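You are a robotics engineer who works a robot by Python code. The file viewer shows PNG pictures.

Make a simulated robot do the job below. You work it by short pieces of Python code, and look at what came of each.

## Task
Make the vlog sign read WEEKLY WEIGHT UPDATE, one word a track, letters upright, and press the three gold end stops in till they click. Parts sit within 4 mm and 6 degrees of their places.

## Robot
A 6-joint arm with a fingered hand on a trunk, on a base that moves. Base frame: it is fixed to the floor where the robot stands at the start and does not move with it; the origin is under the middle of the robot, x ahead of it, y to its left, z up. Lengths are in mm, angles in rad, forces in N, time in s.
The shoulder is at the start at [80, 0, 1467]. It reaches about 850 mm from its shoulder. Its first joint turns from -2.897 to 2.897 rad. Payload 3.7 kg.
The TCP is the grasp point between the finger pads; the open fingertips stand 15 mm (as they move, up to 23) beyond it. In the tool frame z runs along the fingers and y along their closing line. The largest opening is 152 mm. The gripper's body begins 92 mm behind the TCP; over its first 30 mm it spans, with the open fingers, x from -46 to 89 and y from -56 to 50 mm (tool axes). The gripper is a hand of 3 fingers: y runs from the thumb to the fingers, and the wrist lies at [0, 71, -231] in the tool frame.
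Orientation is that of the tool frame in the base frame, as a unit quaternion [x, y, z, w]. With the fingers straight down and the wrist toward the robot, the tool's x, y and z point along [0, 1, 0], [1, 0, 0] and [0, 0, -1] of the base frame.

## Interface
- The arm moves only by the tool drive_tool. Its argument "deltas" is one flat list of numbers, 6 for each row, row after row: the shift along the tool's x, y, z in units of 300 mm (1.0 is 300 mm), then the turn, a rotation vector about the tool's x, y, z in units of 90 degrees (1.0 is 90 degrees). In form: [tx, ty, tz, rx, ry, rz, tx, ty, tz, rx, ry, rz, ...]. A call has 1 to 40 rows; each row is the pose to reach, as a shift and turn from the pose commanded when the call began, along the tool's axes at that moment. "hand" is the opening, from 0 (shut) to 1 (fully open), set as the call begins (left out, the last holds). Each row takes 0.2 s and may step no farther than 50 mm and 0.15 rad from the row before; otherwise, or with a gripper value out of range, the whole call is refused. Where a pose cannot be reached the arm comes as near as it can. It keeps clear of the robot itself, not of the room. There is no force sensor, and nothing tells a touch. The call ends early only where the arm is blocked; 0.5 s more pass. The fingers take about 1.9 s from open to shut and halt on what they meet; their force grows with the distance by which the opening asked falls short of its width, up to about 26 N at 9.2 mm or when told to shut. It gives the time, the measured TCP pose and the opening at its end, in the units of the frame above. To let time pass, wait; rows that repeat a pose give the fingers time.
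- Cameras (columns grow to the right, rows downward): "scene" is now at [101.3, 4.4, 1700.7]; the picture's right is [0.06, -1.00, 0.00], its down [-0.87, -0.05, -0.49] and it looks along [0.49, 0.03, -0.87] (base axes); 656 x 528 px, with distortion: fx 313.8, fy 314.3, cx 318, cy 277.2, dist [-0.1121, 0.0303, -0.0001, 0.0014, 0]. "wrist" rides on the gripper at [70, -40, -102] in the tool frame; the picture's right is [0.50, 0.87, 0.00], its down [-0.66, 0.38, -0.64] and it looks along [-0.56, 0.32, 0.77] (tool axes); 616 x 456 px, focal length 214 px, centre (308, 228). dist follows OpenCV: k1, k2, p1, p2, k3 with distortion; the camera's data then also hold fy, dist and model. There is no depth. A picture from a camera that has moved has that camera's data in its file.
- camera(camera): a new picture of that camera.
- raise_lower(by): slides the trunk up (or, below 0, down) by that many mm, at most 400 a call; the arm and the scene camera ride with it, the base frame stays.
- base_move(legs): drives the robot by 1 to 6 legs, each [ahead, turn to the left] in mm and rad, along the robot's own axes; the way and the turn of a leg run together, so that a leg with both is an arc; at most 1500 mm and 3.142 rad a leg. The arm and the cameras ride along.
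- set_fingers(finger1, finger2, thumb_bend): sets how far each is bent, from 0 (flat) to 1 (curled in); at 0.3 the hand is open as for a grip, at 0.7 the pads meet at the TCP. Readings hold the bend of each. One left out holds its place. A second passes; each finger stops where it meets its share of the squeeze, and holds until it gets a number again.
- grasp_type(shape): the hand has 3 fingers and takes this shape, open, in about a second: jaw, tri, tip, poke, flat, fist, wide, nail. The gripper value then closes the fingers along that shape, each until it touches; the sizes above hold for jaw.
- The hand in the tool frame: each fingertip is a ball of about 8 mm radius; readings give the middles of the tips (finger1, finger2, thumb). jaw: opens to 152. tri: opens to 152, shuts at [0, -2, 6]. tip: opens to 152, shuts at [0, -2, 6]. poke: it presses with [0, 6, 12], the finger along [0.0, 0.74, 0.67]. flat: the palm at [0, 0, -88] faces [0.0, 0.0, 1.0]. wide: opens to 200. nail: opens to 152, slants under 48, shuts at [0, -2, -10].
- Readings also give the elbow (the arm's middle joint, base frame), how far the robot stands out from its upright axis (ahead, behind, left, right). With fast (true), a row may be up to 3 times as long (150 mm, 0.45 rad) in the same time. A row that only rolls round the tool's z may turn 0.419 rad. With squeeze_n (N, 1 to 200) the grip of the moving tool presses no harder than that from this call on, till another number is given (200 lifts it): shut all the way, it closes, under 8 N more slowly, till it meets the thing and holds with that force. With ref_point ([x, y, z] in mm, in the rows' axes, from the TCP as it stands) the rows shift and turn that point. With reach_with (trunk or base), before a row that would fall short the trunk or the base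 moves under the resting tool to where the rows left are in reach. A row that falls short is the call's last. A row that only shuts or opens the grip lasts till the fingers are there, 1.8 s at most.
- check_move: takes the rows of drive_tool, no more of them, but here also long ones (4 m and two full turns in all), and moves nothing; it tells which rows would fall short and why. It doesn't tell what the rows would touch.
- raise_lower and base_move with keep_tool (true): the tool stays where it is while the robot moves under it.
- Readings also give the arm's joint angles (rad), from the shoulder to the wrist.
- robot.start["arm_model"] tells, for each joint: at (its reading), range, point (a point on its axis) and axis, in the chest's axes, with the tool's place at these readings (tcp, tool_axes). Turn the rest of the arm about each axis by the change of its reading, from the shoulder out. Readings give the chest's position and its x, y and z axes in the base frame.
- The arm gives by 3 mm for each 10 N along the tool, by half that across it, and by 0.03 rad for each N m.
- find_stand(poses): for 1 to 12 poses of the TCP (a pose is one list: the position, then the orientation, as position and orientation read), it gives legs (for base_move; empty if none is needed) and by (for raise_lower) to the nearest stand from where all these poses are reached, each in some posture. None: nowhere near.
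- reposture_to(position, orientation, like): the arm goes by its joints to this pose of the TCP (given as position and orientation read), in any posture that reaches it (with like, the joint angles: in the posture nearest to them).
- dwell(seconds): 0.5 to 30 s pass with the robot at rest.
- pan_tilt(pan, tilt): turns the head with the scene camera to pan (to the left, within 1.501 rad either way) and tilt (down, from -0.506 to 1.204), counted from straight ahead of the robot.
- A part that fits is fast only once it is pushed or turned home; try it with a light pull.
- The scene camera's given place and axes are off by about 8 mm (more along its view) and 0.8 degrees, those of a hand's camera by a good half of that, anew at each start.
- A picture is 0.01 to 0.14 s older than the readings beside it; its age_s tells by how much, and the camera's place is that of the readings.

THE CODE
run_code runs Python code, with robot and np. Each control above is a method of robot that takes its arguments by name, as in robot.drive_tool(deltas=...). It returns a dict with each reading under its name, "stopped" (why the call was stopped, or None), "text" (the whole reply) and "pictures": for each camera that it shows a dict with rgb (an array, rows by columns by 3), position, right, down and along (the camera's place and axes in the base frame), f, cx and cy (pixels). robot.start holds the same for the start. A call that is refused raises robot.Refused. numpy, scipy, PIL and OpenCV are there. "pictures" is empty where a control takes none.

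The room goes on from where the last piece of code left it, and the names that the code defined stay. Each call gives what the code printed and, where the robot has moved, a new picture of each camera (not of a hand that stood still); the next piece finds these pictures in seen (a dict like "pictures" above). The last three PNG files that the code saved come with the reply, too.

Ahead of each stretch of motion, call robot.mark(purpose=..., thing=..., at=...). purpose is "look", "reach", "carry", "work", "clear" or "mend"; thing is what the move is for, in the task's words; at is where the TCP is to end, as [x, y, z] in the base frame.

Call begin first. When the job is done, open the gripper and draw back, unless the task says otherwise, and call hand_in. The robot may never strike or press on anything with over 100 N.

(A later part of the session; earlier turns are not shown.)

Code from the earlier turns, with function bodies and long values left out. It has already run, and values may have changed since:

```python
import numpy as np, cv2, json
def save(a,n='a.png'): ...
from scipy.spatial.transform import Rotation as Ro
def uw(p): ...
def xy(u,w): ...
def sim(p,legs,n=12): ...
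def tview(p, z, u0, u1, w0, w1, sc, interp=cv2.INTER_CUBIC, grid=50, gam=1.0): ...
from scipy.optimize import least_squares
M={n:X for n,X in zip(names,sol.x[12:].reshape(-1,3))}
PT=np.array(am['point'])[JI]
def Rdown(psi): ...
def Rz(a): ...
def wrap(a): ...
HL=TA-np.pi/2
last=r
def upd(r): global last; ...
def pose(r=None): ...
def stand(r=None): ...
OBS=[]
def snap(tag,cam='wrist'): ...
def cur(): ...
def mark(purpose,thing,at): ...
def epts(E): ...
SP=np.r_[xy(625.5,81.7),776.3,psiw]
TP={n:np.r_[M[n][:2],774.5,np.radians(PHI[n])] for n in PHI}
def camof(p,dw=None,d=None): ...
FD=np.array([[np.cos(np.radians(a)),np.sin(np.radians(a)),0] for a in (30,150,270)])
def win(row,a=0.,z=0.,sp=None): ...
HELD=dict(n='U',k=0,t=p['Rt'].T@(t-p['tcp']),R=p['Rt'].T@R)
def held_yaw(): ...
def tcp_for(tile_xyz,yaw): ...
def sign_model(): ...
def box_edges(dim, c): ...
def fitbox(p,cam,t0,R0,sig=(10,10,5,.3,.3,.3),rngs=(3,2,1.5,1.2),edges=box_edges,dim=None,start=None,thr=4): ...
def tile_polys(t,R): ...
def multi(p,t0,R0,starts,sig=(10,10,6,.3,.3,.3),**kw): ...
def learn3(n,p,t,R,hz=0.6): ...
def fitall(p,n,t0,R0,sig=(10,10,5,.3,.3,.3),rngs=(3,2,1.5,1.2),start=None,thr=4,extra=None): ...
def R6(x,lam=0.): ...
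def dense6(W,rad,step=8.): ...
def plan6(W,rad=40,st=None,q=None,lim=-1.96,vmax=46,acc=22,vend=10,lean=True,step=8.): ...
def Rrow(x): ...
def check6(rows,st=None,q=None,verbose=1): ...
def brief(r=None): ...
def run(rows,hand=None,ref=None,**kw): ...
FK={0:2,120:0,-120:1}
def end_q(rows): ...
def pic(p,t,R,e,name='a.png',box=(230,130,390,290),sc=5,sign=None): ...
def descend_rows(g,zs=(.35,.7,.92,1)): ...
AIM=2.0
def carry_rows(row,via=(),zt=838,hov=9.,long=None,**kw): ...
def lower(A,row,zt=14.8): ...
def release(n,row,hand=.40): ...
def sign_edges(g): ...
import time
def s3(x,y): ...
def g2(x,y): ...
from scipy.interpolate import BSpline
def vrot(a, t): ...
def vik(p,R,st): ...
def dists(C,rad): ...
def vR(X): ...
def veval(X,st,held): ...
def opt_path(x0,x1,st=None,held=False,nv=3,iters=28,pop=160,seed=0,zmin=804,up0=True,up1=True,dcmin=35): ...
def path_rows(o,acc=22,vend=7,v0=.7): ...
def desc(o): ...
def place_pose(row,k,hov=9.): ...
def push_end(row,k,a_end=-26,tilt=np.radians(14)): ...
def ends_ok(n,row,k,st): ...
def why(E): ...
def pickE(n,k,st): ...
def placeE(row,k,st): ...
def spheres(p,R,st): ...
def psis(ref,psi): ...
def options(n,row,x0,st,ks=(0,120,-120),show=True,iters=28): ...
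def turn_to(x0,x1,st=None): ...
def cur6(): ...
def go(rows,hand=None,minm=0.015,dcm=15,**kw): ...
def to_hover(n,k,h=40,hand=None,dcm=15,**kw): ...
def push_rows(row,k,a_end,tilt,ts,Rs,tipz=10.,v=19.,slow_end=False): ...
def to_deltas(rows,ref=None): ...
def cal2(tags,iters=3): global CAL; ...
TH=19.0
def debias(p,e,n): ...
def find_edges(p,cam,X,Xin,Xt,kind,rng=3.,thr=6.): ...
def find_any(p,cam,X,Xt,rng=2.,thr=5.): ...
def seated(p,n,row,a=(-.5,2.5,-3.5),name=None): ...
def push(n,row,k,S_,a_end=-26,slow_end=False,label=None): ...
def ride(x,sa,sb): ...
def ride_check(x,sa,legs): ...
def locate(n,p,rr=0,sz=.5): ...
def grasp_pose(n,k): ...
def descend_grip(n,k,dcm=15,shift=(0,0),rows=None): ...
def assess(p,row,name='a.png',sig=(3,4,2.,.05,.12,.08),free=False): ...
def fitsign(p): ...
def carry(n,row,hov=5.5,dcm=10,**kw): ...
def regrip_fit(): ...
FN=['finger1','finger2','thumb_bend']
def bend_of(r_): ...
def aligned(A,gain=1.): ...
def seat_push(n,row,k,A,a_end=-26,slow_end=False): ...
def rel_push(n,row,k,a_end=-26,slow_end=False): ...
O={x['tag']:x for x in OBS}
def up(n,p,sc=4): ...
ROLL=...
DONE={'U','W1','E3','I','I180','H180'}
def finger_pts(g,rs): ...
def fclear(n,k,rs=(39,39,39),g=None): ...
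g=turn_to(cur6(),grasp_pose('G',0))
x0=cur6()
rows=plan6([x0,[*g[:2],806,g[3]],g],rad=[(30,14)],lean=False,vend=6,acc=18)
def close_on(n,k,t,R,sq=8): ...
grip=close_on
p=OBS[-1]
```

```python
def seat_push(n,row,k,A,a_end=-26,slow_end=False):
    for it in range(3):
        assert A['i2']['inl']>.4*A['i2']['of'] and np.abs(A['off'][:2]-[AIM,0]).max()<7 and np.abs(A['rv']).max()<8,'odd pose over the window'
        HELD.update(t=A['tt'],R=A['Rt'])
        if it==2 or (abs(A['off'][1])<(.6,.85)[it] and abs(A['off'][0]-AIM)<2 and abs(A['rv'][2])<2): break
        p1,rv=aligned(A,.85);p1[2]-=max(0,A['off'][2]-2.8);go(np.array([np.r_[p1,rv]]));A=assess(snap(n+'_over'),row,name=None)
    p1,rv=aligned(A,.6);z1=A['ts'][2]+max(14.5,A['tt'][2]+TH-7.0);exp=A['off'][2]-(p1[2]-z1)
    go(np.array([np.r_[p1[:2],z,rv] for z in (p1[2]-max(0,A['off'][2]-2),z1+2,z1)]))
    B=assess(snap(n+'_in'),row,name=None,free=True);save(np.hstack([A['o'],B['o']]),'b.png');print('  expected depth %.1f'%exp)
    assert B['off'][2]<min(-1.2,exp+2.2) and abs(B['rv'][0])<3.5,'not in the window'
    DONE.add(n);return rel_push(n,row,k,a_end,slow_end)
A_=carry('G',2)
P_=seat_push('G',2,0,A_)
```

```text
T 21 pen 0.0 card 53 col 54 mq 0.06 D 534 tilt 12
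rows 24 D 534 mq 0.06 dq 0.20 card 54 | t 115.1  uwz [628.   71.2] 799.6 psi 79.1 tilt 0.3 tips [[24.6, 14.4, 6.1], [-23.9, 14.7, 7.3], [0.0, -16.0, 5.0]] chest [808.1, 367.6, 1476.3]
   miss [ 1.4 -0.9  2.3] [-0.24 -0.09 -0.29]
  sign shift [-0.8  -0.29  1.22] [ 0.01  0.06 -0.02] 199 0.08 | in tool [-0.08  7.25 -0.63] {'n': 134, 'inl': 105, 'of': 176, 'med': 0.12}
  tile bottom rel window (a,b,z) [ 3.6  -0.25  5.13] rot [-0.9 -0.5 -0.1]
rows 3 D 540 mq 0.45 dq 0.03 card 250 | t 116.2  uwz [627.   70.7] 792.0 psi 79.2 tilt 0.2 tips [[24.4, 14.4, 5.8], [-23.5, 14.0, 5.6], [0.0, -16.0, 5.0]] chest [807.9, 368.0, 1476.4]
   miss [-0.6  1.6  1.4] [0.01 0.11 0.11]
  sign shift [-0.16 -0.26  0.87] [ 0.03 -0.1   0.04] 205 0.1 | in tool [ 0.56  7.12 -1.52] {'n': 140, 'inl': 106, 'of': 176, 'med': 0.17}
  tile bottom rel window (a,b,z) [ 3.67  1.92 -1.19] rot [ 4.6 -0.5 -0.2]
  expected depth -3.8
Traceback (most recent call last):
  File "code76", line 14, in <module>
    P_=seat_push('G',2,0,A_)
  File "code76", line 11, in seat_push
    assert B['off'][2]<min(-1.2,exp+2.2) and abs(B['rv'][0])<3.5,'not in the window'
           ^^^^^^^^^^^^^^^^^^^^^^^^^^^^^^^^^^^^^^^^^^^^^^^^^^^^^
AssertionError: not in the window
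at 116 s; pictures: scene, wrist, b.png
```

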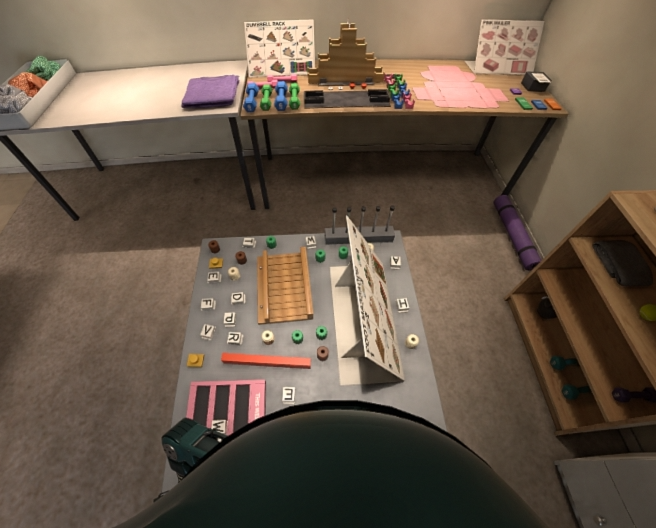

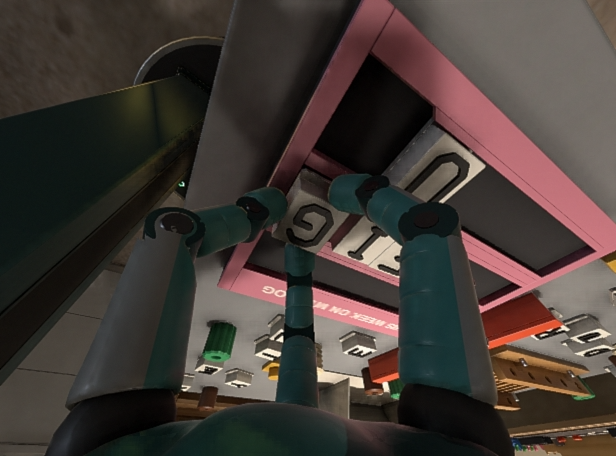

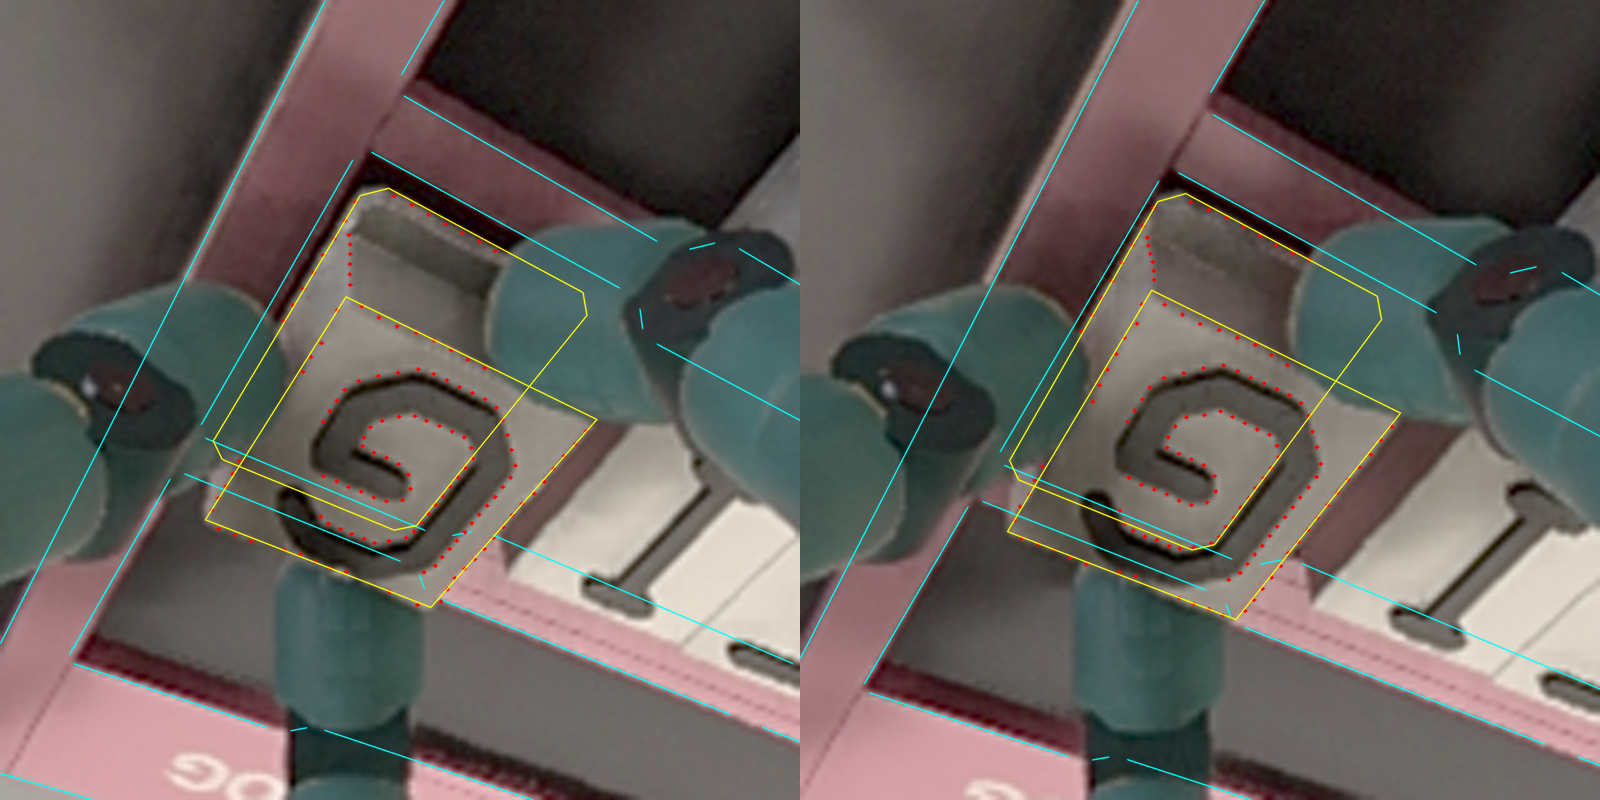

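```python
def mend_catch(n,row,B):
    s_=-np.sign(B['rv'][0]);p0,R0=pose();Rs=B['Rs'];rv=Ro.from_matrix(R0).as_rotvec();d=s_*np.clip(abs(B['off'][1])+.7,2,3.2)
    da=np.clip(AIM-B['off'][0],-1.5,1.5)
    mark("mend","letter "+n[0],p0+Rs@[da,d,0])
    go(np.array([np.r_[p0+Rs@v,rv] for v in ([0,.2*d,2.4],[da,d,2.4],[da,d,1.6],[da,d,.2])]))
    return assess(snap(n+'_in'),row,name='a.png',free=True)
B=mend_catch('G',2,assess(OBS[-1],2,name=None,free=True))
```

```text
sign shift [-0.16 -0.26  0.87] [ 0.03 -0.1   0.04] 205 0.1 | in tool [ 0.56  7.12 -1.52] {'n': 140, 'inl': 106, 'of': 176, 'med': 0.17}
  tile bottom rel window (a,b,z) [ 3.67  1.92 -1.19] rot [ 4.6 -0.5 -0.2]
rows 4 D 540 mq 0.45 dq 0.01 card 250 | t 117.5  uwz [628.4  72.1] 791.2 psi 79.3 tilt 0.3 tips [[24.4, 14.4, 5.8], [-23.5, 14.0, 5.6], [-0.1, -16.9, 5.0]] chest [808.1, 367.6, 1476.3]
   miss [-1.2  0.4 -1. ] [ 0.09 -0.24  0.11]
  sign shift [-0.37  0.35  0.43] [ 0.    0.07 -0.01] 206 0.08 | in tool [ 0.57  7.9  -0.09] {'n': 135, 'inl': 112, 'of': 176, 'med': 0.14}
  tile bottom rel window (a,b,z) [ 1.5  -1.12 -3.03] rot [ 1.5  0.1 -0.2]
at 117 s; pictures: scene, wrist, a.png
```

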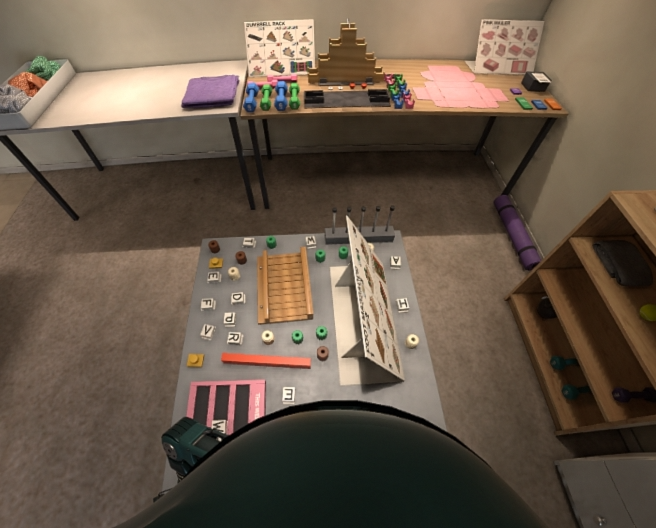

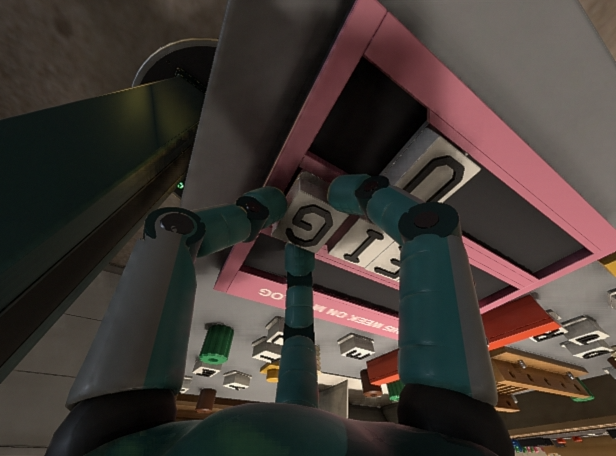

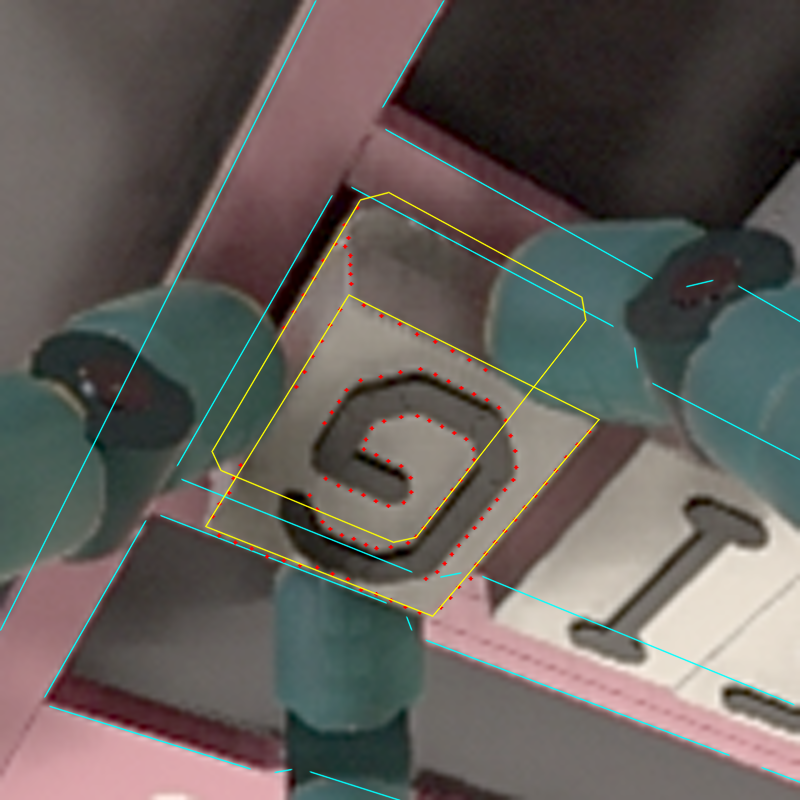

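```python
mark("carry","letter G",cur());DONE.add('G');P_=rel_push('G',2,0)
st=stand();print(uw(st[:2]),st[2]-HL)
ST3=[*xy(357,46),HL-.08,st[3]]
TP['H']=np.r_[xy(58,549),772.5,np.radians(174)];locate('H',O['I_down'],rr=3)
for z_ in (1345,1335,1325):
    g=grasp_pose('H',120);C,rad,D,q=spheres(g[:3],Rdown(g[3]),[*ST3[:3],z_]);print(z_,round(dists(C[17:],rad[17:])),round(dists(C[:17],rad[:17])),round(D),np.round(q,2))
print(fclear('H',120));E=placeE(2,120,ST3);print(why(E),E['mq'],E['col'],E['r'])
```

```text
t 119.0  uwz [628.5  72. ] 791.1 psi 79.3 tilt 0.3 tips [[34.6, 19.9, 5.3], [-35.0, 19.7, 6.1], [0.3, -38.0, 6.0]] chest [808.3, 367.6, 1476.3]
  seat G top [-1.49 -1.08 10.91] rot [ 0.7 -0.1 -0.4] {'n': 151, 'inl': 127, 'of': 176, 'med': 0.15}
push yaw 0 rows 6 D 526 mq 0.49 dq 0.11 card 248 | t 120.7  uwz [628.9 136.7] 797.9 psi 79.2 tilt 13.9 tips [[33.7, 19.5, 5.8], [-35.0, 19.7, 6.1], [-0.4, -39.2, 6.9]] chest [808.4, 367.5, 1476.3]
   miss [ 1.1 -2.1 -1.9] [ 0.01 -0.25 -0.06]
  pushed G [-43.6   -0.44  10.75] [ 0.1 -0.6  0.5] {'n': 140, 'inl': 118, 'of': 176, 'med': 0.14}
[367.28605279 -40.39511641] -0.14575259822435038
   H uw [ 59.7 546.5] yaw 172.3 z 772.6 moved [2.2 2.1] -1.7 72 90 0.16
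1345 56 13 600 [ 0.67  0.73  0.54  0.74 -1.19  1.56]
1335 39 13 595 [ 0.67  0.7   0.65  0.72 -1.24  1.61]
1325 25 13 589 [ 0.67  0.68  0.73  0.71 -1.29  1.65]
[(np.float64(111.5), 'roller55,416'), (np.float64(60.1), 'roller55,416'), (np.float64(107.9), 'A')]
# [0.09647647 0.17172986 0.11573079] [75.59715022 72.83780299 75.95633804] [350.31734338 350.31734338 347.95543598]
at 121 s; pictures: scene, wrist, c.png
```

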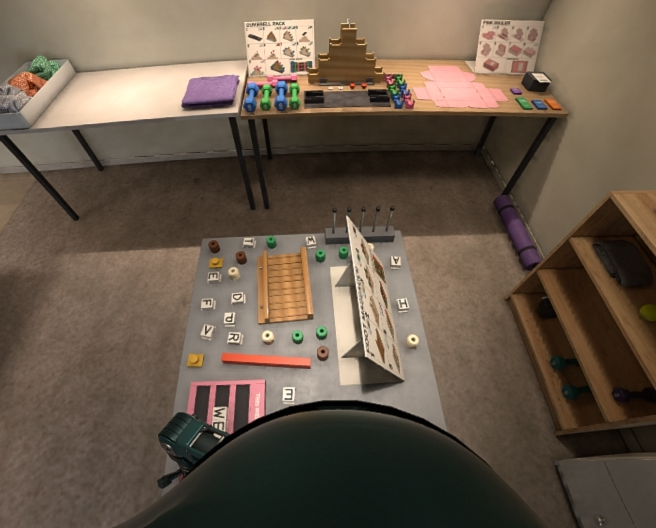

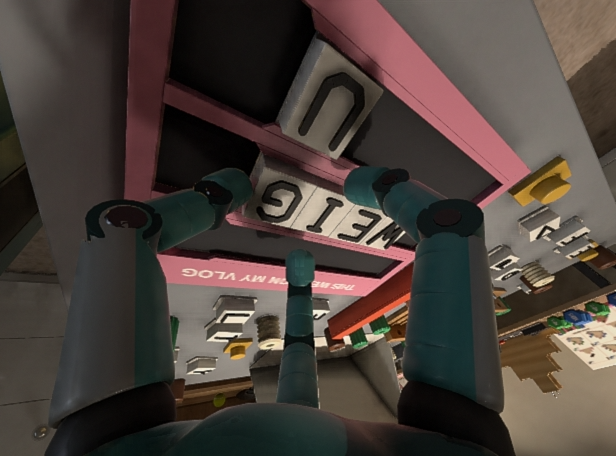

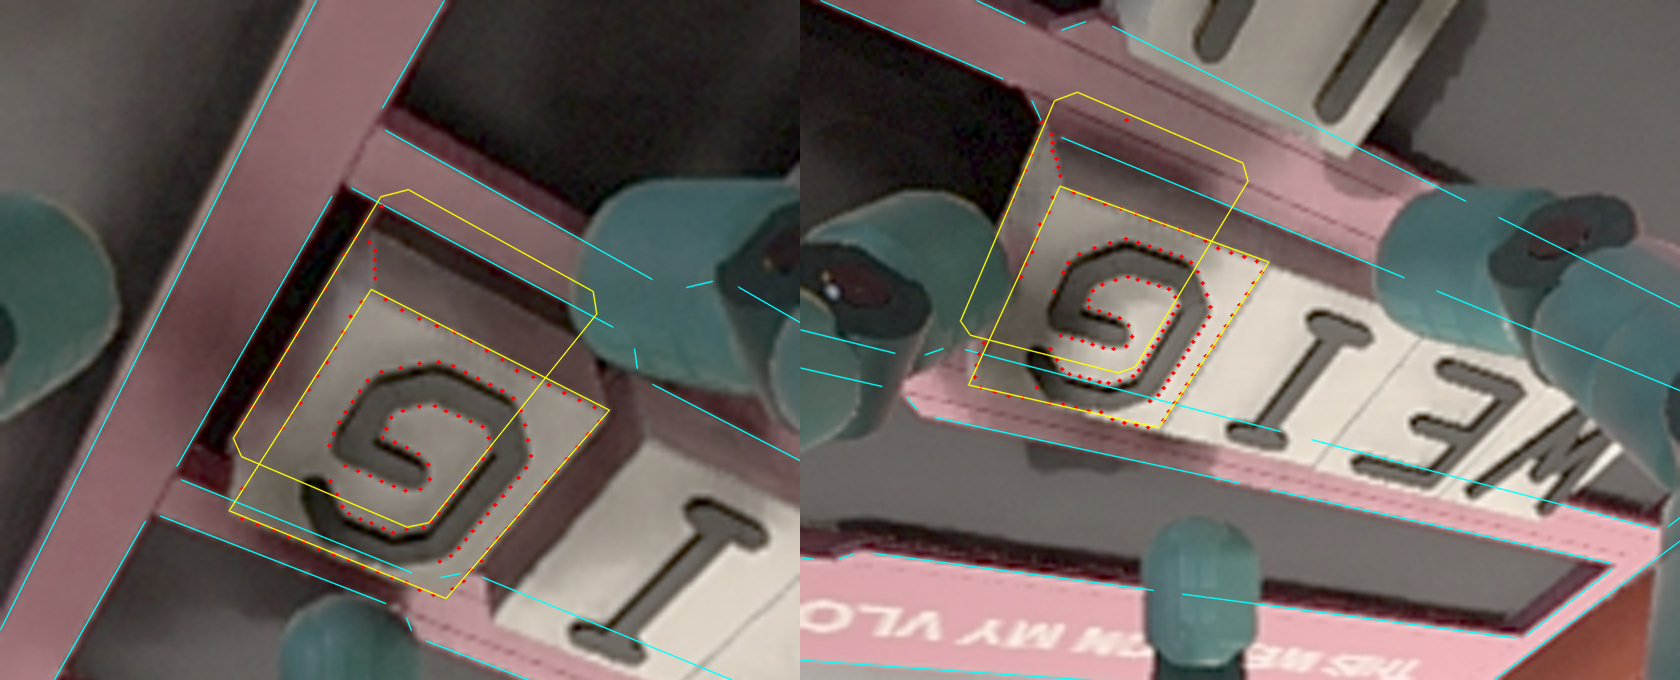

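```python
ZH=1343;dzH=ST3[3]-ZH;gH=grasp_pose('H',120)+[0,0,dzH,0]
x0=cur6();x03=ride(x0,st,ST3)
t0_=time.time()
a=turn_to(x03,gH,ST3);o=opt_path(x03,a,ST3,up1=False,nv=4,iters=50);print('out at ST3',np.degrees(a[3]-x03[3]),desc(o))
pl=turn_to(a,place_pose(2,120),ST3);o=opt_path(a,pl,ST3,held=True,up0=False,nv=4,iters=50);print('back at ST3',np.degrees(pl[3]-a[3]),desc(o))
print(time.time()-t0_)
```

```text
out at ST3 -150.7386234873034 T 20 pen 81.1 card -6 col 123 mq 0.06 D 599 tilt 14
back at ST3 267.1758630971103 T 37 pen 91.4 card -5 col 76 mq 0.02 D 599 tilt 27
22.493812799453735
at 121 s; pictures: none, as the robot has not moved
```

```python
import inspect, time
p=snap('sc_now','scene');save(cv2.resize(p['rgb'],None,fx=2,fy=2,interpolation=cv2.INTER_CUBIC),'a.png')
print(last['text'])
print({k:(np.round(uw(v),0).tolist(),round(v[2],1),round(np.degrees(v[3]),1)) for k,v in TP.items()}, DONE, np.degrees(SP[3]),np.degrees(HL))
print(uw(win(1)),uw(win(2)),uw(win(3)),uw(win(1,-226)))
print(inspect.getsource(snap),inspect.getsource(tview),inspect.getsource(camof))
```

```text
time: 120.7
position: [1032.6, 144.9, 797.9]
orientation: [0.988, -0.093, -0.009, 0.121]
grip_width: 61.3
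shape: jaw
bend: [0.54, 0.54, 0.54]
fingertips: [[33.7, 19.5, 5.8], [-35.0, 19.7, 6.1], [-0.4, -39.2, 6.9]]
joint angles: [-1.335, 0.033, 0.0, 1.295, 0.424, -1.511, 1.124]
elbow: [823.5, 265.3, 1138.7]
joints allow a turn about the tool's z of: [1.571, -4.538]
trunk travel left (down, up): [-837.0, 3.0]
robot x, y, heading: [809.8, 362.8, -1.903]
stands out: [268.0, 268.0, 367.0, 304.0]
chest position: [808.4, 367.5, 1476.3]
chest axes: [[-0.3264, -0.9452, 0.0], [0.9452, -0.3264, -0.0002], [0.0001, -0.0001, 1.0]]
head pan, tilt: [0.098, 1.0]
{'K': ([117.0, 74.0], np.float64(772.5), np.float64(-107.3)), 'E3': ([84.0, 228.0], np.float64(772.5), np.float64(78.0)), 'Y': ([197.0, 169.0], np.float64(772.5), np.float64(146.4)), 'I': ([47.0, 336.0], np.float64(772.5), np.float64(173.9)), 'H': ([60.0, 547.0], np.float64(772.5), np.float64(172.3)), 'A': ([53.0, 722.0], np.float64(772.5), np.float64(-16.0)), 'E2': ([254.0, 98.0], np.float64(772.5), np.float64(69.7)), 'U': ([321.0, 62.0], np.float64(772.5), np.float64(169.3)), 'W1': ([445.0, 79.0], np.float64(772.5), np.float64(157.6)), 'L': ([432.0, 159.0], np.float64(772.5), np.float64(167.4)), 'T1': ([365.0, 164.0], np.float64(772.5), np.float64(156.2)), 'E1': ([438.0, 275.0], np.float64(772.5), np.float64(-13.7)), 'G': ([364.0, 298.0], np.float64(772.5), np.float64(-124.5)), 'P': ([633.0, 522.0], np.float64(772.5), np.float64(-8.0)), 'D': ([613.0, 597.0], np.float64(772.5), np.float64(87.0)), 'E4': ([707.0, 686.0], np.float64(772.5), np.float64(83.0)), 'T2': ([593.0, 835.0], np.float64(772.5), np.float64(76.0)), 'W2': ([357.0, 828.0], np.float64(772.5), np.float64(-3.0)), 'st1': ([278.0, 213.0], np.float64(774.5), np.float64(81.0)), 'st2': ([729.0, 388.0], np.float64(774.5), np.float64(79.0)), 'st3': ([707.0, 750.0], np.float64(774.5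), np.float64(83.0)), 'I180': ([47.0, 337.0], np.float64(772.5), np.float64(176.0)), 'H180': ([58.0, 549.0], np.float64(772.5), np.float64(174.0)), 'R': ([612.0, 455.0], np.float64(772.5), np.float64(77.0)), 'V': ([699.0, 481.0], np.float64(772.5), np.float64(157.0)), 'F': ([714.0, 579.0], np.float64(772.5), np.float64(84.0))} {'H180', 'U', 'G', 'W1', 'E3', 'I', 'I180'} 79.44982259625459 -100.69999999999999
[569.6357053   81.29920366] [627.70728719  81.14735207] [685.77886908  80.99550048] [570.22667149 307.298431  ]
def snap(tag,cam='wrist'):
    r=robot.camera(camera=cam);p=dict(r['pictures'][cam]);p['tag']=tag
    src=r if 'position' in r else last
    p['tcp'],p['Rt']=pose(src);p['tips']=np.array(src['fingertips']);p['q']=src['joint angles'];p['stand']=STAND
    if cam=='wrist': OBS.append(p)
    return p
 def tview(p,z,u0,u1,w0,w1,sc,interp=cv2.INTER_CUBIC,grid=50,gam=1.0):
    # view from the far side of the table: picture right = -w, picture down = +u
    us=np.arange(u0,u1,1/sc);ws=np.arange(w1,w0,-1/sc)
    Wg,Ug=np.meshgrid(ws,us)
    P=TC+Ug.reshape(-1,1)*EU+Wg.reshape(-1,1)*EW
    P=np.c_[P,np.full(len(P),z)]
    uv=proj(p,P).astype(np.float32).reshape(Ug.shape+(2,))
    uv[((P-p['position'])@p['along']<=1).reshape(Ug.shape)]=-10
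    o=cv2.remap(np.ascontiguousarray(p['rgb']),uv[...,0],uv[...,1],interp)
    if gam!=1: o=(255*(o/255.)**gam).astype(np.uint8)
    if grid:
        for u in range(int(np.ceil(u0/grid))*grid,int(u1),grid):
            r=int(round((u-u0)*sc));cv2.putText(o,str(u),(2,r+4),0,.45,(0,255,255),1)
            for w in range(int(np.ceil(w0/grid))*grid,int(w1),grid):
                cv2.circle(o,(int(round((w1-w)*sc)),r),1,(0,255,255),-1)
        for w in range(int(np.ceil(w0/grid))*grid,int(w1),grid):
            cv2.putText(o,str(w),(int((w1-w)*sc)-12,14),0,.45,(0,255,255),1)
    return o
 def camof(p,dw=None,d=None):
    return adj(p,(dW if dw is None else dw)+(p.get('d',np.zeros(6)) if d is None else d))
at 121 s; pictures: a.png
```

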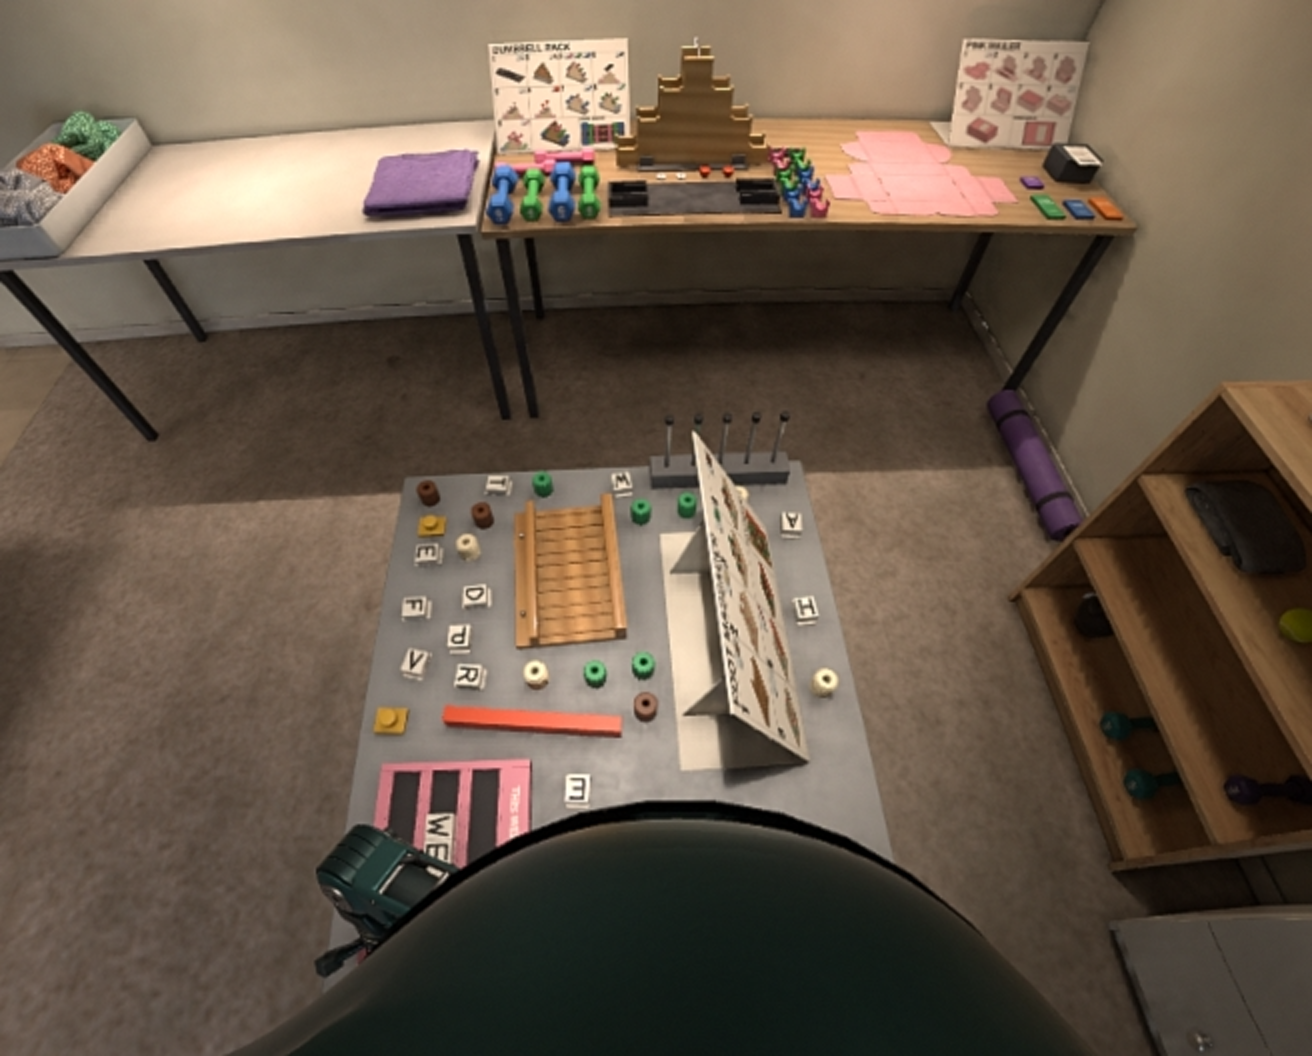

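```python
src=inspect.getsource(opt_path)
src=src.replace("up1=True,dcmin=35):","up1=True,dcmin=35,init=None,tmax=.5,sds=1.,ret=False):")
src=src.replace("    e0=veval(","    if init is not None: lin=np.array(init,float)\n    e0=veval(")
src=src.replace("np.hypot(X[...,4],X[...,5])-.5)","np.hypot(X[...,4],X[...,5])-tmax)").replace("(nv,1));best","(nv,1))*sds*([1,1,1,1,1,1] if init is None else [1,1,4,1,1,1]);best").replace("[0]<.01: iters=0","[0]<.01 and init is None: iters=0")
OPT_SRC=src;exec(src)
s3_=list(ST3)
for z in (1340,1360,1380,1400):
    st=s3_[:3]+[z]
    for n,k in (('P',0),('P',-120),('P',120),('D',-120),('D',0),('D',120)):
        Ep,El=pickE(n,k,st),placeE(3,k,st)
        print(z,n,k,why(Ep),why(El),'D %.0f mq %.2f | mq %.2f col %.0f'%(Ep['D'].max(),Ep['mq'].min(),El['mq'].min(),El['col'].min()),np.round(Ep['q'][0],2),np.round(El['q'][0],2),fclear(n,k) if z==1340 else '')
```

```text
1340 P 0 # # D 566 mq 0.66 | mq 0.17 col 112 [-0.58  0.51  0.98  0.66 -1.22  1.88] [-1.6   0.11  1.7   0.72 -1.79  1.69] [(np.float64(9.5), 'D'), (np.float64(4.7), 'R'), (np.float64(12.6), 'V')]
1340 P -120 # # D 572 mq 0.60 | mq 0.61 col 70 [-0.85  0.54  0.92 -0.69 -1.28 -1.76] [-1.97 -0.02  1.86 -0.51 -1.36 -2.32] [(np.float64(4.7), 'R'), (np.float64(12.6), 'V'), (np.float64(9.5), 'D')]
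1340 P 120 R j D 654 mq 0.09 | mq -0.37 col 75 [-0.7   0.92  0.25  0.03 -1.87  0.05] [-1.88  0.33  1.4  -0.28 -2.38 -0.44] [(np.float64(12.6), 'V'), (np.float64(9.5), 'D'), (np.float64(4.7), 'R')]
1340 D -120 # # D 586 mq 0.75 | mq 0.61 col 70 [-0.5   0.63  0.77  0.58 -0.94  2.14] [-1.97 -0.02  1.86 -0.51 -1.36 -2.32] [(np.float64(29.6), 'frame'), (np.float64(3.1), 'P'), (np.float64(35.5), 'F')]
1340 D 0 R # D 688 mq 0.10 | mq 0.17 col 112 [-0.55  0.95  0.25  0.22 -1.86  0.32] [-1.6   0.11  1.7   0.72 -1.79  1.69] [(np.float64(35.5), 'F'), (np.float64(29.6), 'frame'), (np.float64(3.1), 'P')]
1340 D 120 R j D 626 mq 0.69 | mq -0.37 col 75 [-0.72  0.9   0.25 -0.75 -1.24 -1.29] [-1.88  0.33  1.4  -0.28 -2.38 -0.44] [(np.float64(3.1), 'P'), (np.float64(35.5), 'F'), (np.float64(29.6), 'frame')]
1360 P 0 # # D 578 mq 0.72 | mq 0.23 col 112 [-0.58  0.53  0.86  0.69 -1.15  1.81] [-1.6   0.11  1.63  0.71 -1.73  1.64] 
1360 P -120 # # D 584 mq 0.66 | mq 0.66 col 70 [-0.85  0.57  0.79 -0.71 -1.2  -1.69] [-1.97 -0.03  1.79 -0.52 -1.29 -2.28] 
1360 P 120 R j D 665 mq 0.12 | mq -0.30 col 75 [-0.7   0.9   0.25  0.03 -1.84  0.05] [-1.88  0.33  1.32 -0.26 -2.31 -0.41] 
1360 D -120 # # D 598 mq 0.80 | mq 0.66 col 70 [-0.5   0.68  0.59  0.64 -0.83  2.04] [-1.97 -0.03  1.79 -0.52 -1.29 -2.28] 
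1360 D 0 R # D 698 mq 0.12 | mq 0.23 col 112 [-0.55  0.93  0.25  0.22 -1.84  0.32] [-1.6   0.11  1.63  0.71 -1.73  1.64] 
1360 D 120 R j D 637 mq 0.75 | mq -0.30 col 75 [-0.72  0.87  0.25 -0.75 -1.22 -1.28] [-1.88  0.33  1.32 -0.26 -2.31 -0.41] 
1380 P 0 # # D 591 mq 0.79 | mq 0.30 col 112 [-0.58  0.57  0.71  0.72 -1.06  1.73] [-1.6   0.11  1.55  0.7  -1.67  1.59] 
1380 P -120 # # D 597 mq 0.73 | mq 0.72 col 70 [-0.85  0.62  0.61 -0.75 -1.11 -1.59] [-1.97 -0.03  1.72 -0.53 -1.23 -2.24] 
1380 P 120 R j D 675 mq 0.14 | mq -0.22 col 74 [-0.7   0.87  0.25  0.03 -1.82  0.05] [-1.88  0.33  1.24 -0.24 -2.23 -0.38] 
1380 D -120 R # D 610 mq 0.87 | mq 0.72 col 70 [-0.5   0.8   0.25  0.8  -0.67  1.83] [-1.97 -0.03  1.72 -0.53 -1.23 -2.24] 
1380 D 0 R # D 708 mq 0.15 | mq 0.30 col 112 [-0.55  0.9   0.25  0.22 -1.81  0.31] [-1.6   0.11  1.55  0.7  -1.67  1.59] 
1380 D 120 R j D 648 mq 0.77 | mq -0.22 col 74 [-0.72  0.84  0.25 -0.76 -1.2  -1.26] [-1.88  0.33  1.24 -0.24 -2.23 -0.38] 
1400 P 0 R # D 604 mq 0.87 | mq 0.37 col 111 [-0.58  0.66  0.45  0.8  -0.94  1.59] [-1.6   0.11  1.47  0.7  -1.61  1.54] 
1400 P -120 R # D 609 mq 0.81 | mq 0.78 col 70 [-0.85  0.76  0.25 -0.85 -0.94 -1.4 ] [-1.97 -0.03  1.64 -0.55 -1.16 -2.2 ] 
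1400 P 120 R j D 687 mq 0.17 | mq -0.14 col 74 [-0.7   0.85  0.25  0.03 -1.79  0.05] [-1.88  0.35  1.14 -0.23 -2.15 -0.36] 
1400 D -120 R # D 623 mq 0.97 | mq 0.78 col 70 [-0.5   0.77  0.25  0.83 -0.65  1.8 ] [-1.97 -0.03  1.64 -0.55 -1.16 -2.2 ] 
1400 D 0 R # D 719 mq 0.17 | mq 0.37 col 111 [-0.55  0.88  0.25  0.22 -1.79  0.31] [-1.6   0.11  1.47  0.7  -1.61  1.54] 
1400 D 120 R j D 660 mq 0.79 | mq -0.14 col 74 [-0.72  0.82  0.25 -0.77 -1.18 -1.24] [-1.88  0.35  1.14 -0.23 -2.15 -0.36]
at 121 s; pictures: none, as the robot has not moved
```

```python
st=s3_[:3]+[1476.3];stl=s3_[:3]+[1343.]
gH=grasp_pose('H',120);print('H',np.round(uw(gH)),np.degrees(gH[3]))
for z in (1330,1343,1350):
    E=pickE('H',120,s3_[:3]+[z]);print(z,np.round(E['q'],2),E['D'].round(),E['dc'].round(),E['mq'].round(2),E['elz'].round())
x0=np.r_[gH+[0,0,133,0],0,0];x1=np.r_[turn_to(x0,place_pose(2,120),st),0,0];print(np.degrees([x0[3],x1[3]]))
E=veval(np.array([x0,x1]),st,True);print(np.round(E['q'],2),E['dc'],E['mq'],E['col'])
def U6(u,w,z,psi,lean=0.,st=None):
    # lean: fingers point outward from the shoulder
    sh=Rz(st[2])@PT[1]+[st[0],st[1],st[3]];p=xy(u,w);d=p-sh[:2];d/=np.linalg.norm(d)
    return np.r_[p,z,psi,lean*d[1],-lean*d[0]]
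t0=time.time();res_=[]
for nm,vs in dict(over=[(40,420,1060,.3),(200,400,1130,.6),(420,400,1120,.6),(600,250,950,.4)],tuck=[(60,330,900,.1),(200,200,860,.3),(380,230,850,.4),(560,150,850,.3)],mid=[(60,350,980,.1),(200,260,1060,.5),(400,300,1060,.6),(580,180,900,.3)]).items():
  for fr in ((.1,.35,.6,.85),(.05,.15,.3,.7),(.3,.6,.85,.95)):
    init=[U6(u,w,z,x0[3]+(x1[3]-x0[3])*f,l,st) for (u,w,z,l),f in zip(vs,fr)]
    o=opt_path(x0,x1,st,held=True,nv=4,iters=45,init=init,tmax=.8,up0=False);res_.append(o);print(nm,fr,'cost %.0f'%o['cost'],desc(o))
print(time.time()-t0)
```

```text
H [ 53. 547.] 292.2739594991442
1330 [[ 0.67  0.69  0.69  0.71 -1.26  1.63]
 [ 0.67  0.64  0.93  0.68 -1.41  1.76]] [592. 572.] [13. 18.] [0.74 0.6 ] [1088. 1077.]
1343 [[ 0.67  0.72  0.57  0.73 -1.2   1.57]
 [ 0.67  0.65  0.86  0.69 -1.37  1.72]] [599. 578.] [13. 31.] [0.81 0.64] [1110. 1093.]
1350 [[ 0.67  0.75  0.47  0.75 -1.15  1.53]
 [ 0.67  0.66  0.82  0.69 -1.34  1.7 ]] [603. 582.] [13. 32.] [0.86 0.67] [1125. 1101.]
[292.2739595 559.4498226]
[[ 0.67  0.72  0.56  0.73 -1.2   1.57]
 [-1.91  0.24  1.   -0.18 -1.91 -0.26]] [ 77.77428651 262.50889298] [0.81128403 0.09647647] [198.18910029  75.59715022]
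over (0.1, 0.35, 0.6, 0.85) cost 88 T 36 pen 21.3 card 36 col 76 mq 0.05 D 599 tilt 26
over (0.05, 0.15, 0.3, 0.7) cost 89 T 36 pen 21.5 card 35 col 76 mq 0.04 D 599 tilt 25
over (0.3, 0.6, 0.85, 0.95) cost 98 T 43 pen 23.7 card 35 col 48 mq 0.03 D 599 tilt 40
tuck (0.1, 0.35, 0.6, 0.85) cost 106 T 37 pen 35.9 card 35 col 12 mq 0.01 D 599 tilt 24
tuck (0.05, 0.15, 0.3, 0.7) cost 106 T 38 pen 31.8 card 35 col 15 mq 0.01 D 599 tilt 21
tuck (0.3, 0.6, 0.85, 0.95) cost 110 T 37 pen 41.2 card 34 col 8 mq 0.01 D 599 tilt 24
mid (0.1, 0.35, 0.6, 0.85) cost 89 T 36 pen 21.6 card 37 col 76 mq 0.04 D 599 tilt 25
mid (0.05, 0.15, 0.3, 0.7) cost 81 T 37 pen 11.2 card 36 col 66 mq 0.02 D 599 tilt 36
mid (0.3, 0.6, 0.85, 0.95) cost 98 T 42 pen 23.5 card 36 col 50 mq 0.03 D 599 tilt 42
76.5644850730896
at 121 s; pictures: none, as the robot has not moved
```

```python
def showp(o,held=True,n=16):
    X=BSpline(o['kn'],o['Cp'],2)(np.linspace(0,1,n));E=veval(X,o['st'],held)
    for i,x in enumerate(X): print(np.round(uw(x)),round(x[2]),'psi',round(np.degrees(x[3])),'tilt',round(np.degrees(np.hypot(*x[4:]))),np.round(E['q'][i],2),'D %.0f dc %.0f col %.0f elz %.0f r %.0f'%(E['D'][i],E['dc'][i],E['col'][i],E['elz'][i],E['r'][i]))
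showp(res_[0]);print();showp(res_[7])
```

```text
[ 53. 547.] 906 psi 292 tilt 0 [ 0.67  0.72  0.56  0.73 -1.2   1.57] D 599 dc 78 col 198 elz 1244 r 494
[114. 564.] 993 psi 309 tilt 7 [ 0.61  0.61  1.09  0.83 -1.64  1.67] D 554 dc 64 col 192 elz 1216 r 487
[181. 571.] 1052 psi 323 tilt 13 [ 0.54  0.54  1.4   0.97 -1.86  1.71] D 510 dc 36 col 189 elz 1201 r 462
[257. 567.] 1083 psi 335 tilt 19 [ 0.43  0.43  1.67  1.07 -1.93  1.72] D 461 dc 36 col 183 elz 1181 r 419
[339. 551.] 1088 psi 349 tilt 24 [ 0.27  0.31  1.88  1.08 -1.94  1.65] D 417 dc 78 col 172 elz 1162 r 371
[430. 519.] 1069 psi 367 tilt 26 [ 0.03  0.19  2.    0.99 -1.95  1.49] D 391 dc 114 col 158 elz 1148 r 332
[528. 472.] 1025 psi 390 tilt 26 [-0.31  0.1   1.98  0.8  -1.92  1.28] D 395 dc 139 col 146 elz 1140 r 315
[621. 416.] 972 psi 416 tilt 24 [-0.67  0.12  1.79  0.62 -1.87  1.07] D 435 dc 159 col 143 elz 1142 r 335
[695. 359.] 924 psi 443 tilt 21 [-0.95  0.23  1.5   0.47 -1.85  0.83] D 493 dc 191 col 145 elz 1152 r 376
[750. 299.] 881 psi 470 tilt 18 [-1.16  0.39  1.11  0.34 -1.79  0.52] D 551 dc 245 col 145 elz 1174 r 420
[777. 241.] 848 psi 496 tilt 16 [-1.33  0.54  0.72  0.19 -1.66  0.21] D 589 dc 304 col 139 elz 1201 r 444
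[768. 188.] 830 psi 518 tilt 13 [-1.48  0.57  0.59  0.05 -1.63  0.01] D 598 dc 329 col 127 elz 1207 r 439
[723. 140.] 825 psi 536 tilt 9 [-1.63  0.41  0.84 -0.08 -1.8  -0.12] D 580 dc 297 col 113 elz 1178 r 407
[670. 101.] 824 psi 549 tilt 4 [-1.78  0.28  1.04 -0.15 -1.93 -0.22] D 560 dc 268 col 89 elz 1158 r 374
[638.  78.] 817 psi 557 tilt 1 [-1.88  0.23  1.07 -0.18 -1.96 -0.26] D 556 dc 259 col 80 elz 1152 r 356
[628.  71.] 803 psi 559 tilt 0 [-1.91  0.24  1.   -0.18 -1.91 -0.26] D 565 dc 263 col 76 elz 1153 r 350

[ 53. 547.] 906 psi 292 tilt 0 [ 0.67  0.72  0.56  0.73 -1.2   1.57] D 599 dc 78 col 198 elz 1244 r 494
[ 98. 561.] 967 psi 304 tilt 6 [ 0.63  0.65  0.92  0.8  -1.54  1.65] D 573 dc 67 col 194 elz 1225 r 495
[144. 568.] 1017 psi 313 tilt 11 [ 0.59  0.59  1.18  0.91 -1.74  1.71] D 542 dc 50 col 192 elz 1213 r 483
[192. 569.] 1058 psi 321 tilt 16 [ 0.54  0.52  1.42  1.02 -1.85  1.78] D 505 dc 38 col 188 elz 1198 r 457
[249. 557.] 1081 psi 329 tilt 20 [ 0.48  0.43  1.65  1.12 -1.91  1.81] D 465 dc 36 col 181 elz 1180 r 420
[320. 526.] 1078 psi 342 tilt 23 [ 0.38  0.29  1.84  1.18 -1.96  1.74] D 426 dc 61 col 168 elz 1159 r 371
[406. 476.] 1048 psi 360 tilt 26 [ 0.21  0.1   1.97  1.17 -1.98  1.53] D 397 dc 101 col 146 elz 1140 r 316
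[490. 410.] 1005 psi 382 tilt 29 [-0.04 -0.08  2.01  1.08 -1.96  1.23] D 389 dc 127 col 123 elz 1133 r 266
[555. 331.] 961 psi 408 tilt 31 [-0.34 -0.2   1.97  0.95 -1.91  0.88] D 396 dc 142 col 81 elz 1135 r 229
[600. 237.] 915 psi 439 tilt 34 [-0.72 -0.29  1.89  0.79 -1.77  0.53] D 414 dc 164 col 66 elz 1139 r 198
[628. 153.] 876 psi 470 tilt 36 [-1.19 -0.3   1.79  0.6  -1.58  0.36] D 436 dc 177 col 89 elz 1140 r 191
[641. 100.] 850 psi 499 tilt 32 [-1.57 -0.21  1.69  0.36 -1.59  0.33] D 457 dc 160 col 108 elz 1135 r 222
[640.  79.] 837 psi 524 tilt 21 [-1.77 -0.05  1.54  0.13 -1.81  0.2 ] D 484 dc 180 col 87 elz 1134 r 275
[633.  74.] 830 psi 544 tilt 9 [-1.86  0.09  1.34 -0.05 -1.97 -0.04] D 518 dc 217 col 81 elz 1140 r 320
[629.  72.] 818 psi 555 tilt 2 [-1.9   0.18  1.15 -0.15 -1.98 -0.22] D 546 dc 246 col 80 elz 1147 r 343
[628.  71.] 803 psi 559 tilt 0 [-1.91  0.24  1.   -0.18 -1.91 -0.26] D 565 dc 263 col 76 elz 1153 r 350
at 121 s; pictures: none, as the robot has not moved
```

```python
sa_=stand();print(np.round(uw(sa_)),sa_[2]-HL, uw(ST3))
def leg_to(sa,target):
    f=lambda v:np.r_[sim(sa[:3],[v],20)[-1][:2]-target[:2],200*wrap(sim(sa[:3],[v],20)[-1][2]-target[2])]
    r=least_squares(f,[80,.05]);return r.x,r.fun
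lg,e=leg_to(sa_,ST3);print(lg,e)
sb_=[*sim(sa_[:3],[lg],20)[-1],sa_[3]]
xH=np.r_[grasp_pose('H',120)+[0,0,40+133,0],0,0];x0=cur6();xs=ride(xH,sb_,sa_);xs=turn_to(x0,xs);print(np.round(uw(xs)),np.degrees([x0[3],xs[3]]))
ride_check(xs,sa_,[lg])
res_=[]
for vs in ([(660,230,900,.2),(520,400,1030,.4),(300,480,1100,.35),(130,480,1030,.15)],[(600,200,900,.3),(470,330,1020,.4),(280,400,1100,.35),(120,440,1020,.15)],[(560,170,860,.2),(400,200,860,.3),(220,200,870,.3),(70,300,900,.1)]):
    init=[U6(u,w,z,x0[3]+(xs[3]-x0[3])*f,l,sa_) for (u,w,z,l),f in zip(vs,(.15,.4,.65,.88))]
    o=opt_path(x0,xs,sa_,nv=4,iters=40,init=init,tmax=.6,up1=False,dcmin=45);res_.append(o);print('cost %.0f'%o['cost'],desc(o))
o=min(res_,key=lambda o:o['cost']);showp(o,False)
```

```text
[367. -40.] -0.14575259822435038 [357.  46.]
[87.01942213  0.06524447] [ 0.44637288 -0.13802091 -0.10162597]
[ 31. 440.] [ 79.24523662 -71.46427318]
ride: obstacle/leg/column clearance [93. 29. 39.] end base [357.  46.] -0.081 hand [ 53. 547.]
cost 37 T 20 pen 0.0 card 46 col 98 mq 0.06 D 578 tilt 21
cost 37 T 21 pen 0.0 card 45 col 96 mq 0.06 D 578 tilt 19
cost 37 T 20 pen 0.0 card 46 col 30 mq 0.07 D 578 tilt 14
[629. 137.] 798 psi 79 tilt 14 [-1.33  0.04  1.28  0.42 -1.51  1.12] D 527 dc 248 col 124 elz 1137 r 294
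[626. 138.] 816 psi 78 tilt 14 [-1.32  0.01  1.38  0.43 -1.58  1.15] D 512 dc 246 col 123 elz 1136 r 292
[619. 142.] 830 psi 76 tilt 13 [-1.28 -0.02  1.47  0.45 -1.63  1.17] D 497 dc 243 col 122 elz 1135 r 286
[607. 148.] 841 psi 72 tilt 11 [-1.22 -0.05  1.55  0.47 -1.67  1.19] D 483 dc 242 col 120 elz 1134 r 277
[583. 156.] 847 psi 66 tilt 10 [-1.11 -0.1   1.63  0.51 -1.69  1.2 ] D 469 dc 242 col 114 elz 1133 r 259
[541. 167.] 848 psi 58 tilt 8 [-0.94 -0.19  1.7   0.53 -1.71  1.18] D 454 dc 225 col 97 elz 1135 r 230
[482. 181.] 842 psi 46 tilt 7 [-0.65 -0.27  1.75  0.53 -1.73  1.08] D 444 dc 168 col 67 elz 1138 r 199
[413. 189.] 835 psi 34 tilt 7 [-0.26 -0.33  1.76  0.48 -1.78  0.91] D 442 dc 101 col 40 elz 1142 r 178
[345. 184.] 830 psi 22 tilt 8 [ 0.15 -0.35  1.76  0.39 -1.83  0.71] D 442 dc 64 col 30 elz 1144 r 168
[276. 166.] 828 psi 10 tilt 10 [ 0.58 -0.34  1.75  0.29 -1.87  0.48] D 444 dc 79 col 46 elz 1143 r 171
[212. 150.] 830 psi -1 tilt 12 [ 0.92 -0.27  1.71  0.24 -1.89  0.33] D 453 dc 84 col 79 elz 1138 r 198
[156. 154.] 838 psi -11 tilt 13 [ 1.06 -0.15  1.63  0.29 -1.92  0.38] D 468 dc 59 col 106 elz 1134 r 242
[109. 176.] 852 psi -21 tilt 12 [ 1.08 -0.01  1.54  0.39 -1.93  0.55] D 485 dc 47 col 125 elz 1135 r 291
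[ 72. 226.] 875 psi -33 tilt 10 [ 1.    0.14  1.43  0.53 -1.89  0.85] D 504 dc 55 col 137 elz 1143 r 345
[ 46. 314.] 906 psi -50 tilt 6 [ 0.86  0.34  1.26  0.66 -1.72  1.28] D 530 dc 77 col 157 elz 1166 r 408
[ 31. 440.] 946 psi -71 tilt 0 [ 0.67  0.65  0.87  0.69 -1.37  1.73] D 578 dc 113 col 193 elz 1226 r 494
at 121 s; pictures: none, as the robot has not moved
```

```python
o=res_[0];showp(o,False,10)
assert o['pen']<1 and o['dc']>40
mark("reach","letter H",grasp_pose('H',120))
go(path_rows(o),dcm=30)
ride_check(cur6(),stand(),[lg])
upd(robot.base_move(legs=[[float(lg[0]),float(lg[1])]]));brief();print(last['stopped'],np.round(uw(stand())),stand()[2]-HL,np.round(uw(pose()[0])),pose()[0][2])
p=snap('H_high')
```

```text
[629. 137.] 798 psi 79 tilt 14 [-1.33  0.04  1.28  0.42 -1.51  1.12] D 527 dc 248 col 124 elz 1137 r 294
[622. 146.] 831 psi 75 tilt 14 [-1.29 -0.01  1.48  0.43 -1.61  1.19] D 496 dc 244 col 122 elz 1135 r 286
[602. 174.] 866 psi 62 tilt 15 [-1.15 -0.09  1.69  0.46 -1.65  1.3 ] D 456 dc 242 col 115 elz 1133 r 266
[556. 231.] 911 psi 44 tilt 16 [-0.86 -0.16  1.92  0.5  -1.71  1.36] D 408 dc 229 col 101 elz 1134 r 243
[480. 319.] 970 psi 21 tilt 19 [-0.41 -0.12  2.08  0.6  -1.83  1.38] D 373 dc 164 col 110 elz 1133 r 251
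[395. 392.] 1032 psi -1 tilt 20 [-0.04  0.04  2.12  0.76 -1.92  1.52] D 363 dc 101 col 139 elz 1137 r 286
[306. 439.] 1085 psi -20 tilt 20 [ 0.23  0.23  2.05  0.9  -1.94  1.73] D 379 dc 55 col 163 elz 1152 r 334
[221. 459.] 1087 psi -36 tilt 16 [ 0.41  0.37  1.85  0.93 -1.9   1.82] D 424 dc 49 col 176 elz 1170 r 385
[134. 455.] 1039 psi -51 tilt 9 [ 0.55  0.46  1.52  0.83 -1.77  1.8 ] D 489 dc 70 col 182 elz 1187 r 438
[ 31. 440.] 946 psi -71 tilt 0 [ 0.67  0.65  0.87  0.69 -1.37  1.73] D 578 dc 113 col 193 elz 1226 r 494
rows 23 D 578 mq 0.06 dq 0.21 card 46 | t 125.7  uwz [ 31.3 437.6] 950.1 psi -71.4 tilt 0.3 tips [[33.7, 19.5, 5.8], [-35.0, 19.7, 6.1], [-0.4, -39.2, 6.9]] chest [808.3, 367.7, 1476.3]
   miss [0.6 1.8 4.1] [-0.06  0.34  0.11]
ride: obstacle/leg/column clearance [95. 28. 39.] end base [357.  46.] -0.081 hand [ 53. 545.]
t 129.3 stopped in leg 1: the robot was blocked (the scanner: something stands in the base's way); the commanded pose is now the measured one uwz [ 46. 505.] 948.6 psi -68.9 tilt 0.5 tips [[33.7, 19.5, 5.8], [-35.0, 19.7, 6.1], [-0.4, -39.2, 6.9]] chest [792.4, 315.6, 1476.6]
stopped in leg 1: the robot was blocked (the scanner: something stands in the base's way); the commanded pose is now the measured one [361.  14.] -0.10258011056964467 [ 46. 505.] 948.6
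at 129 s; pictures: scene, wrist
```

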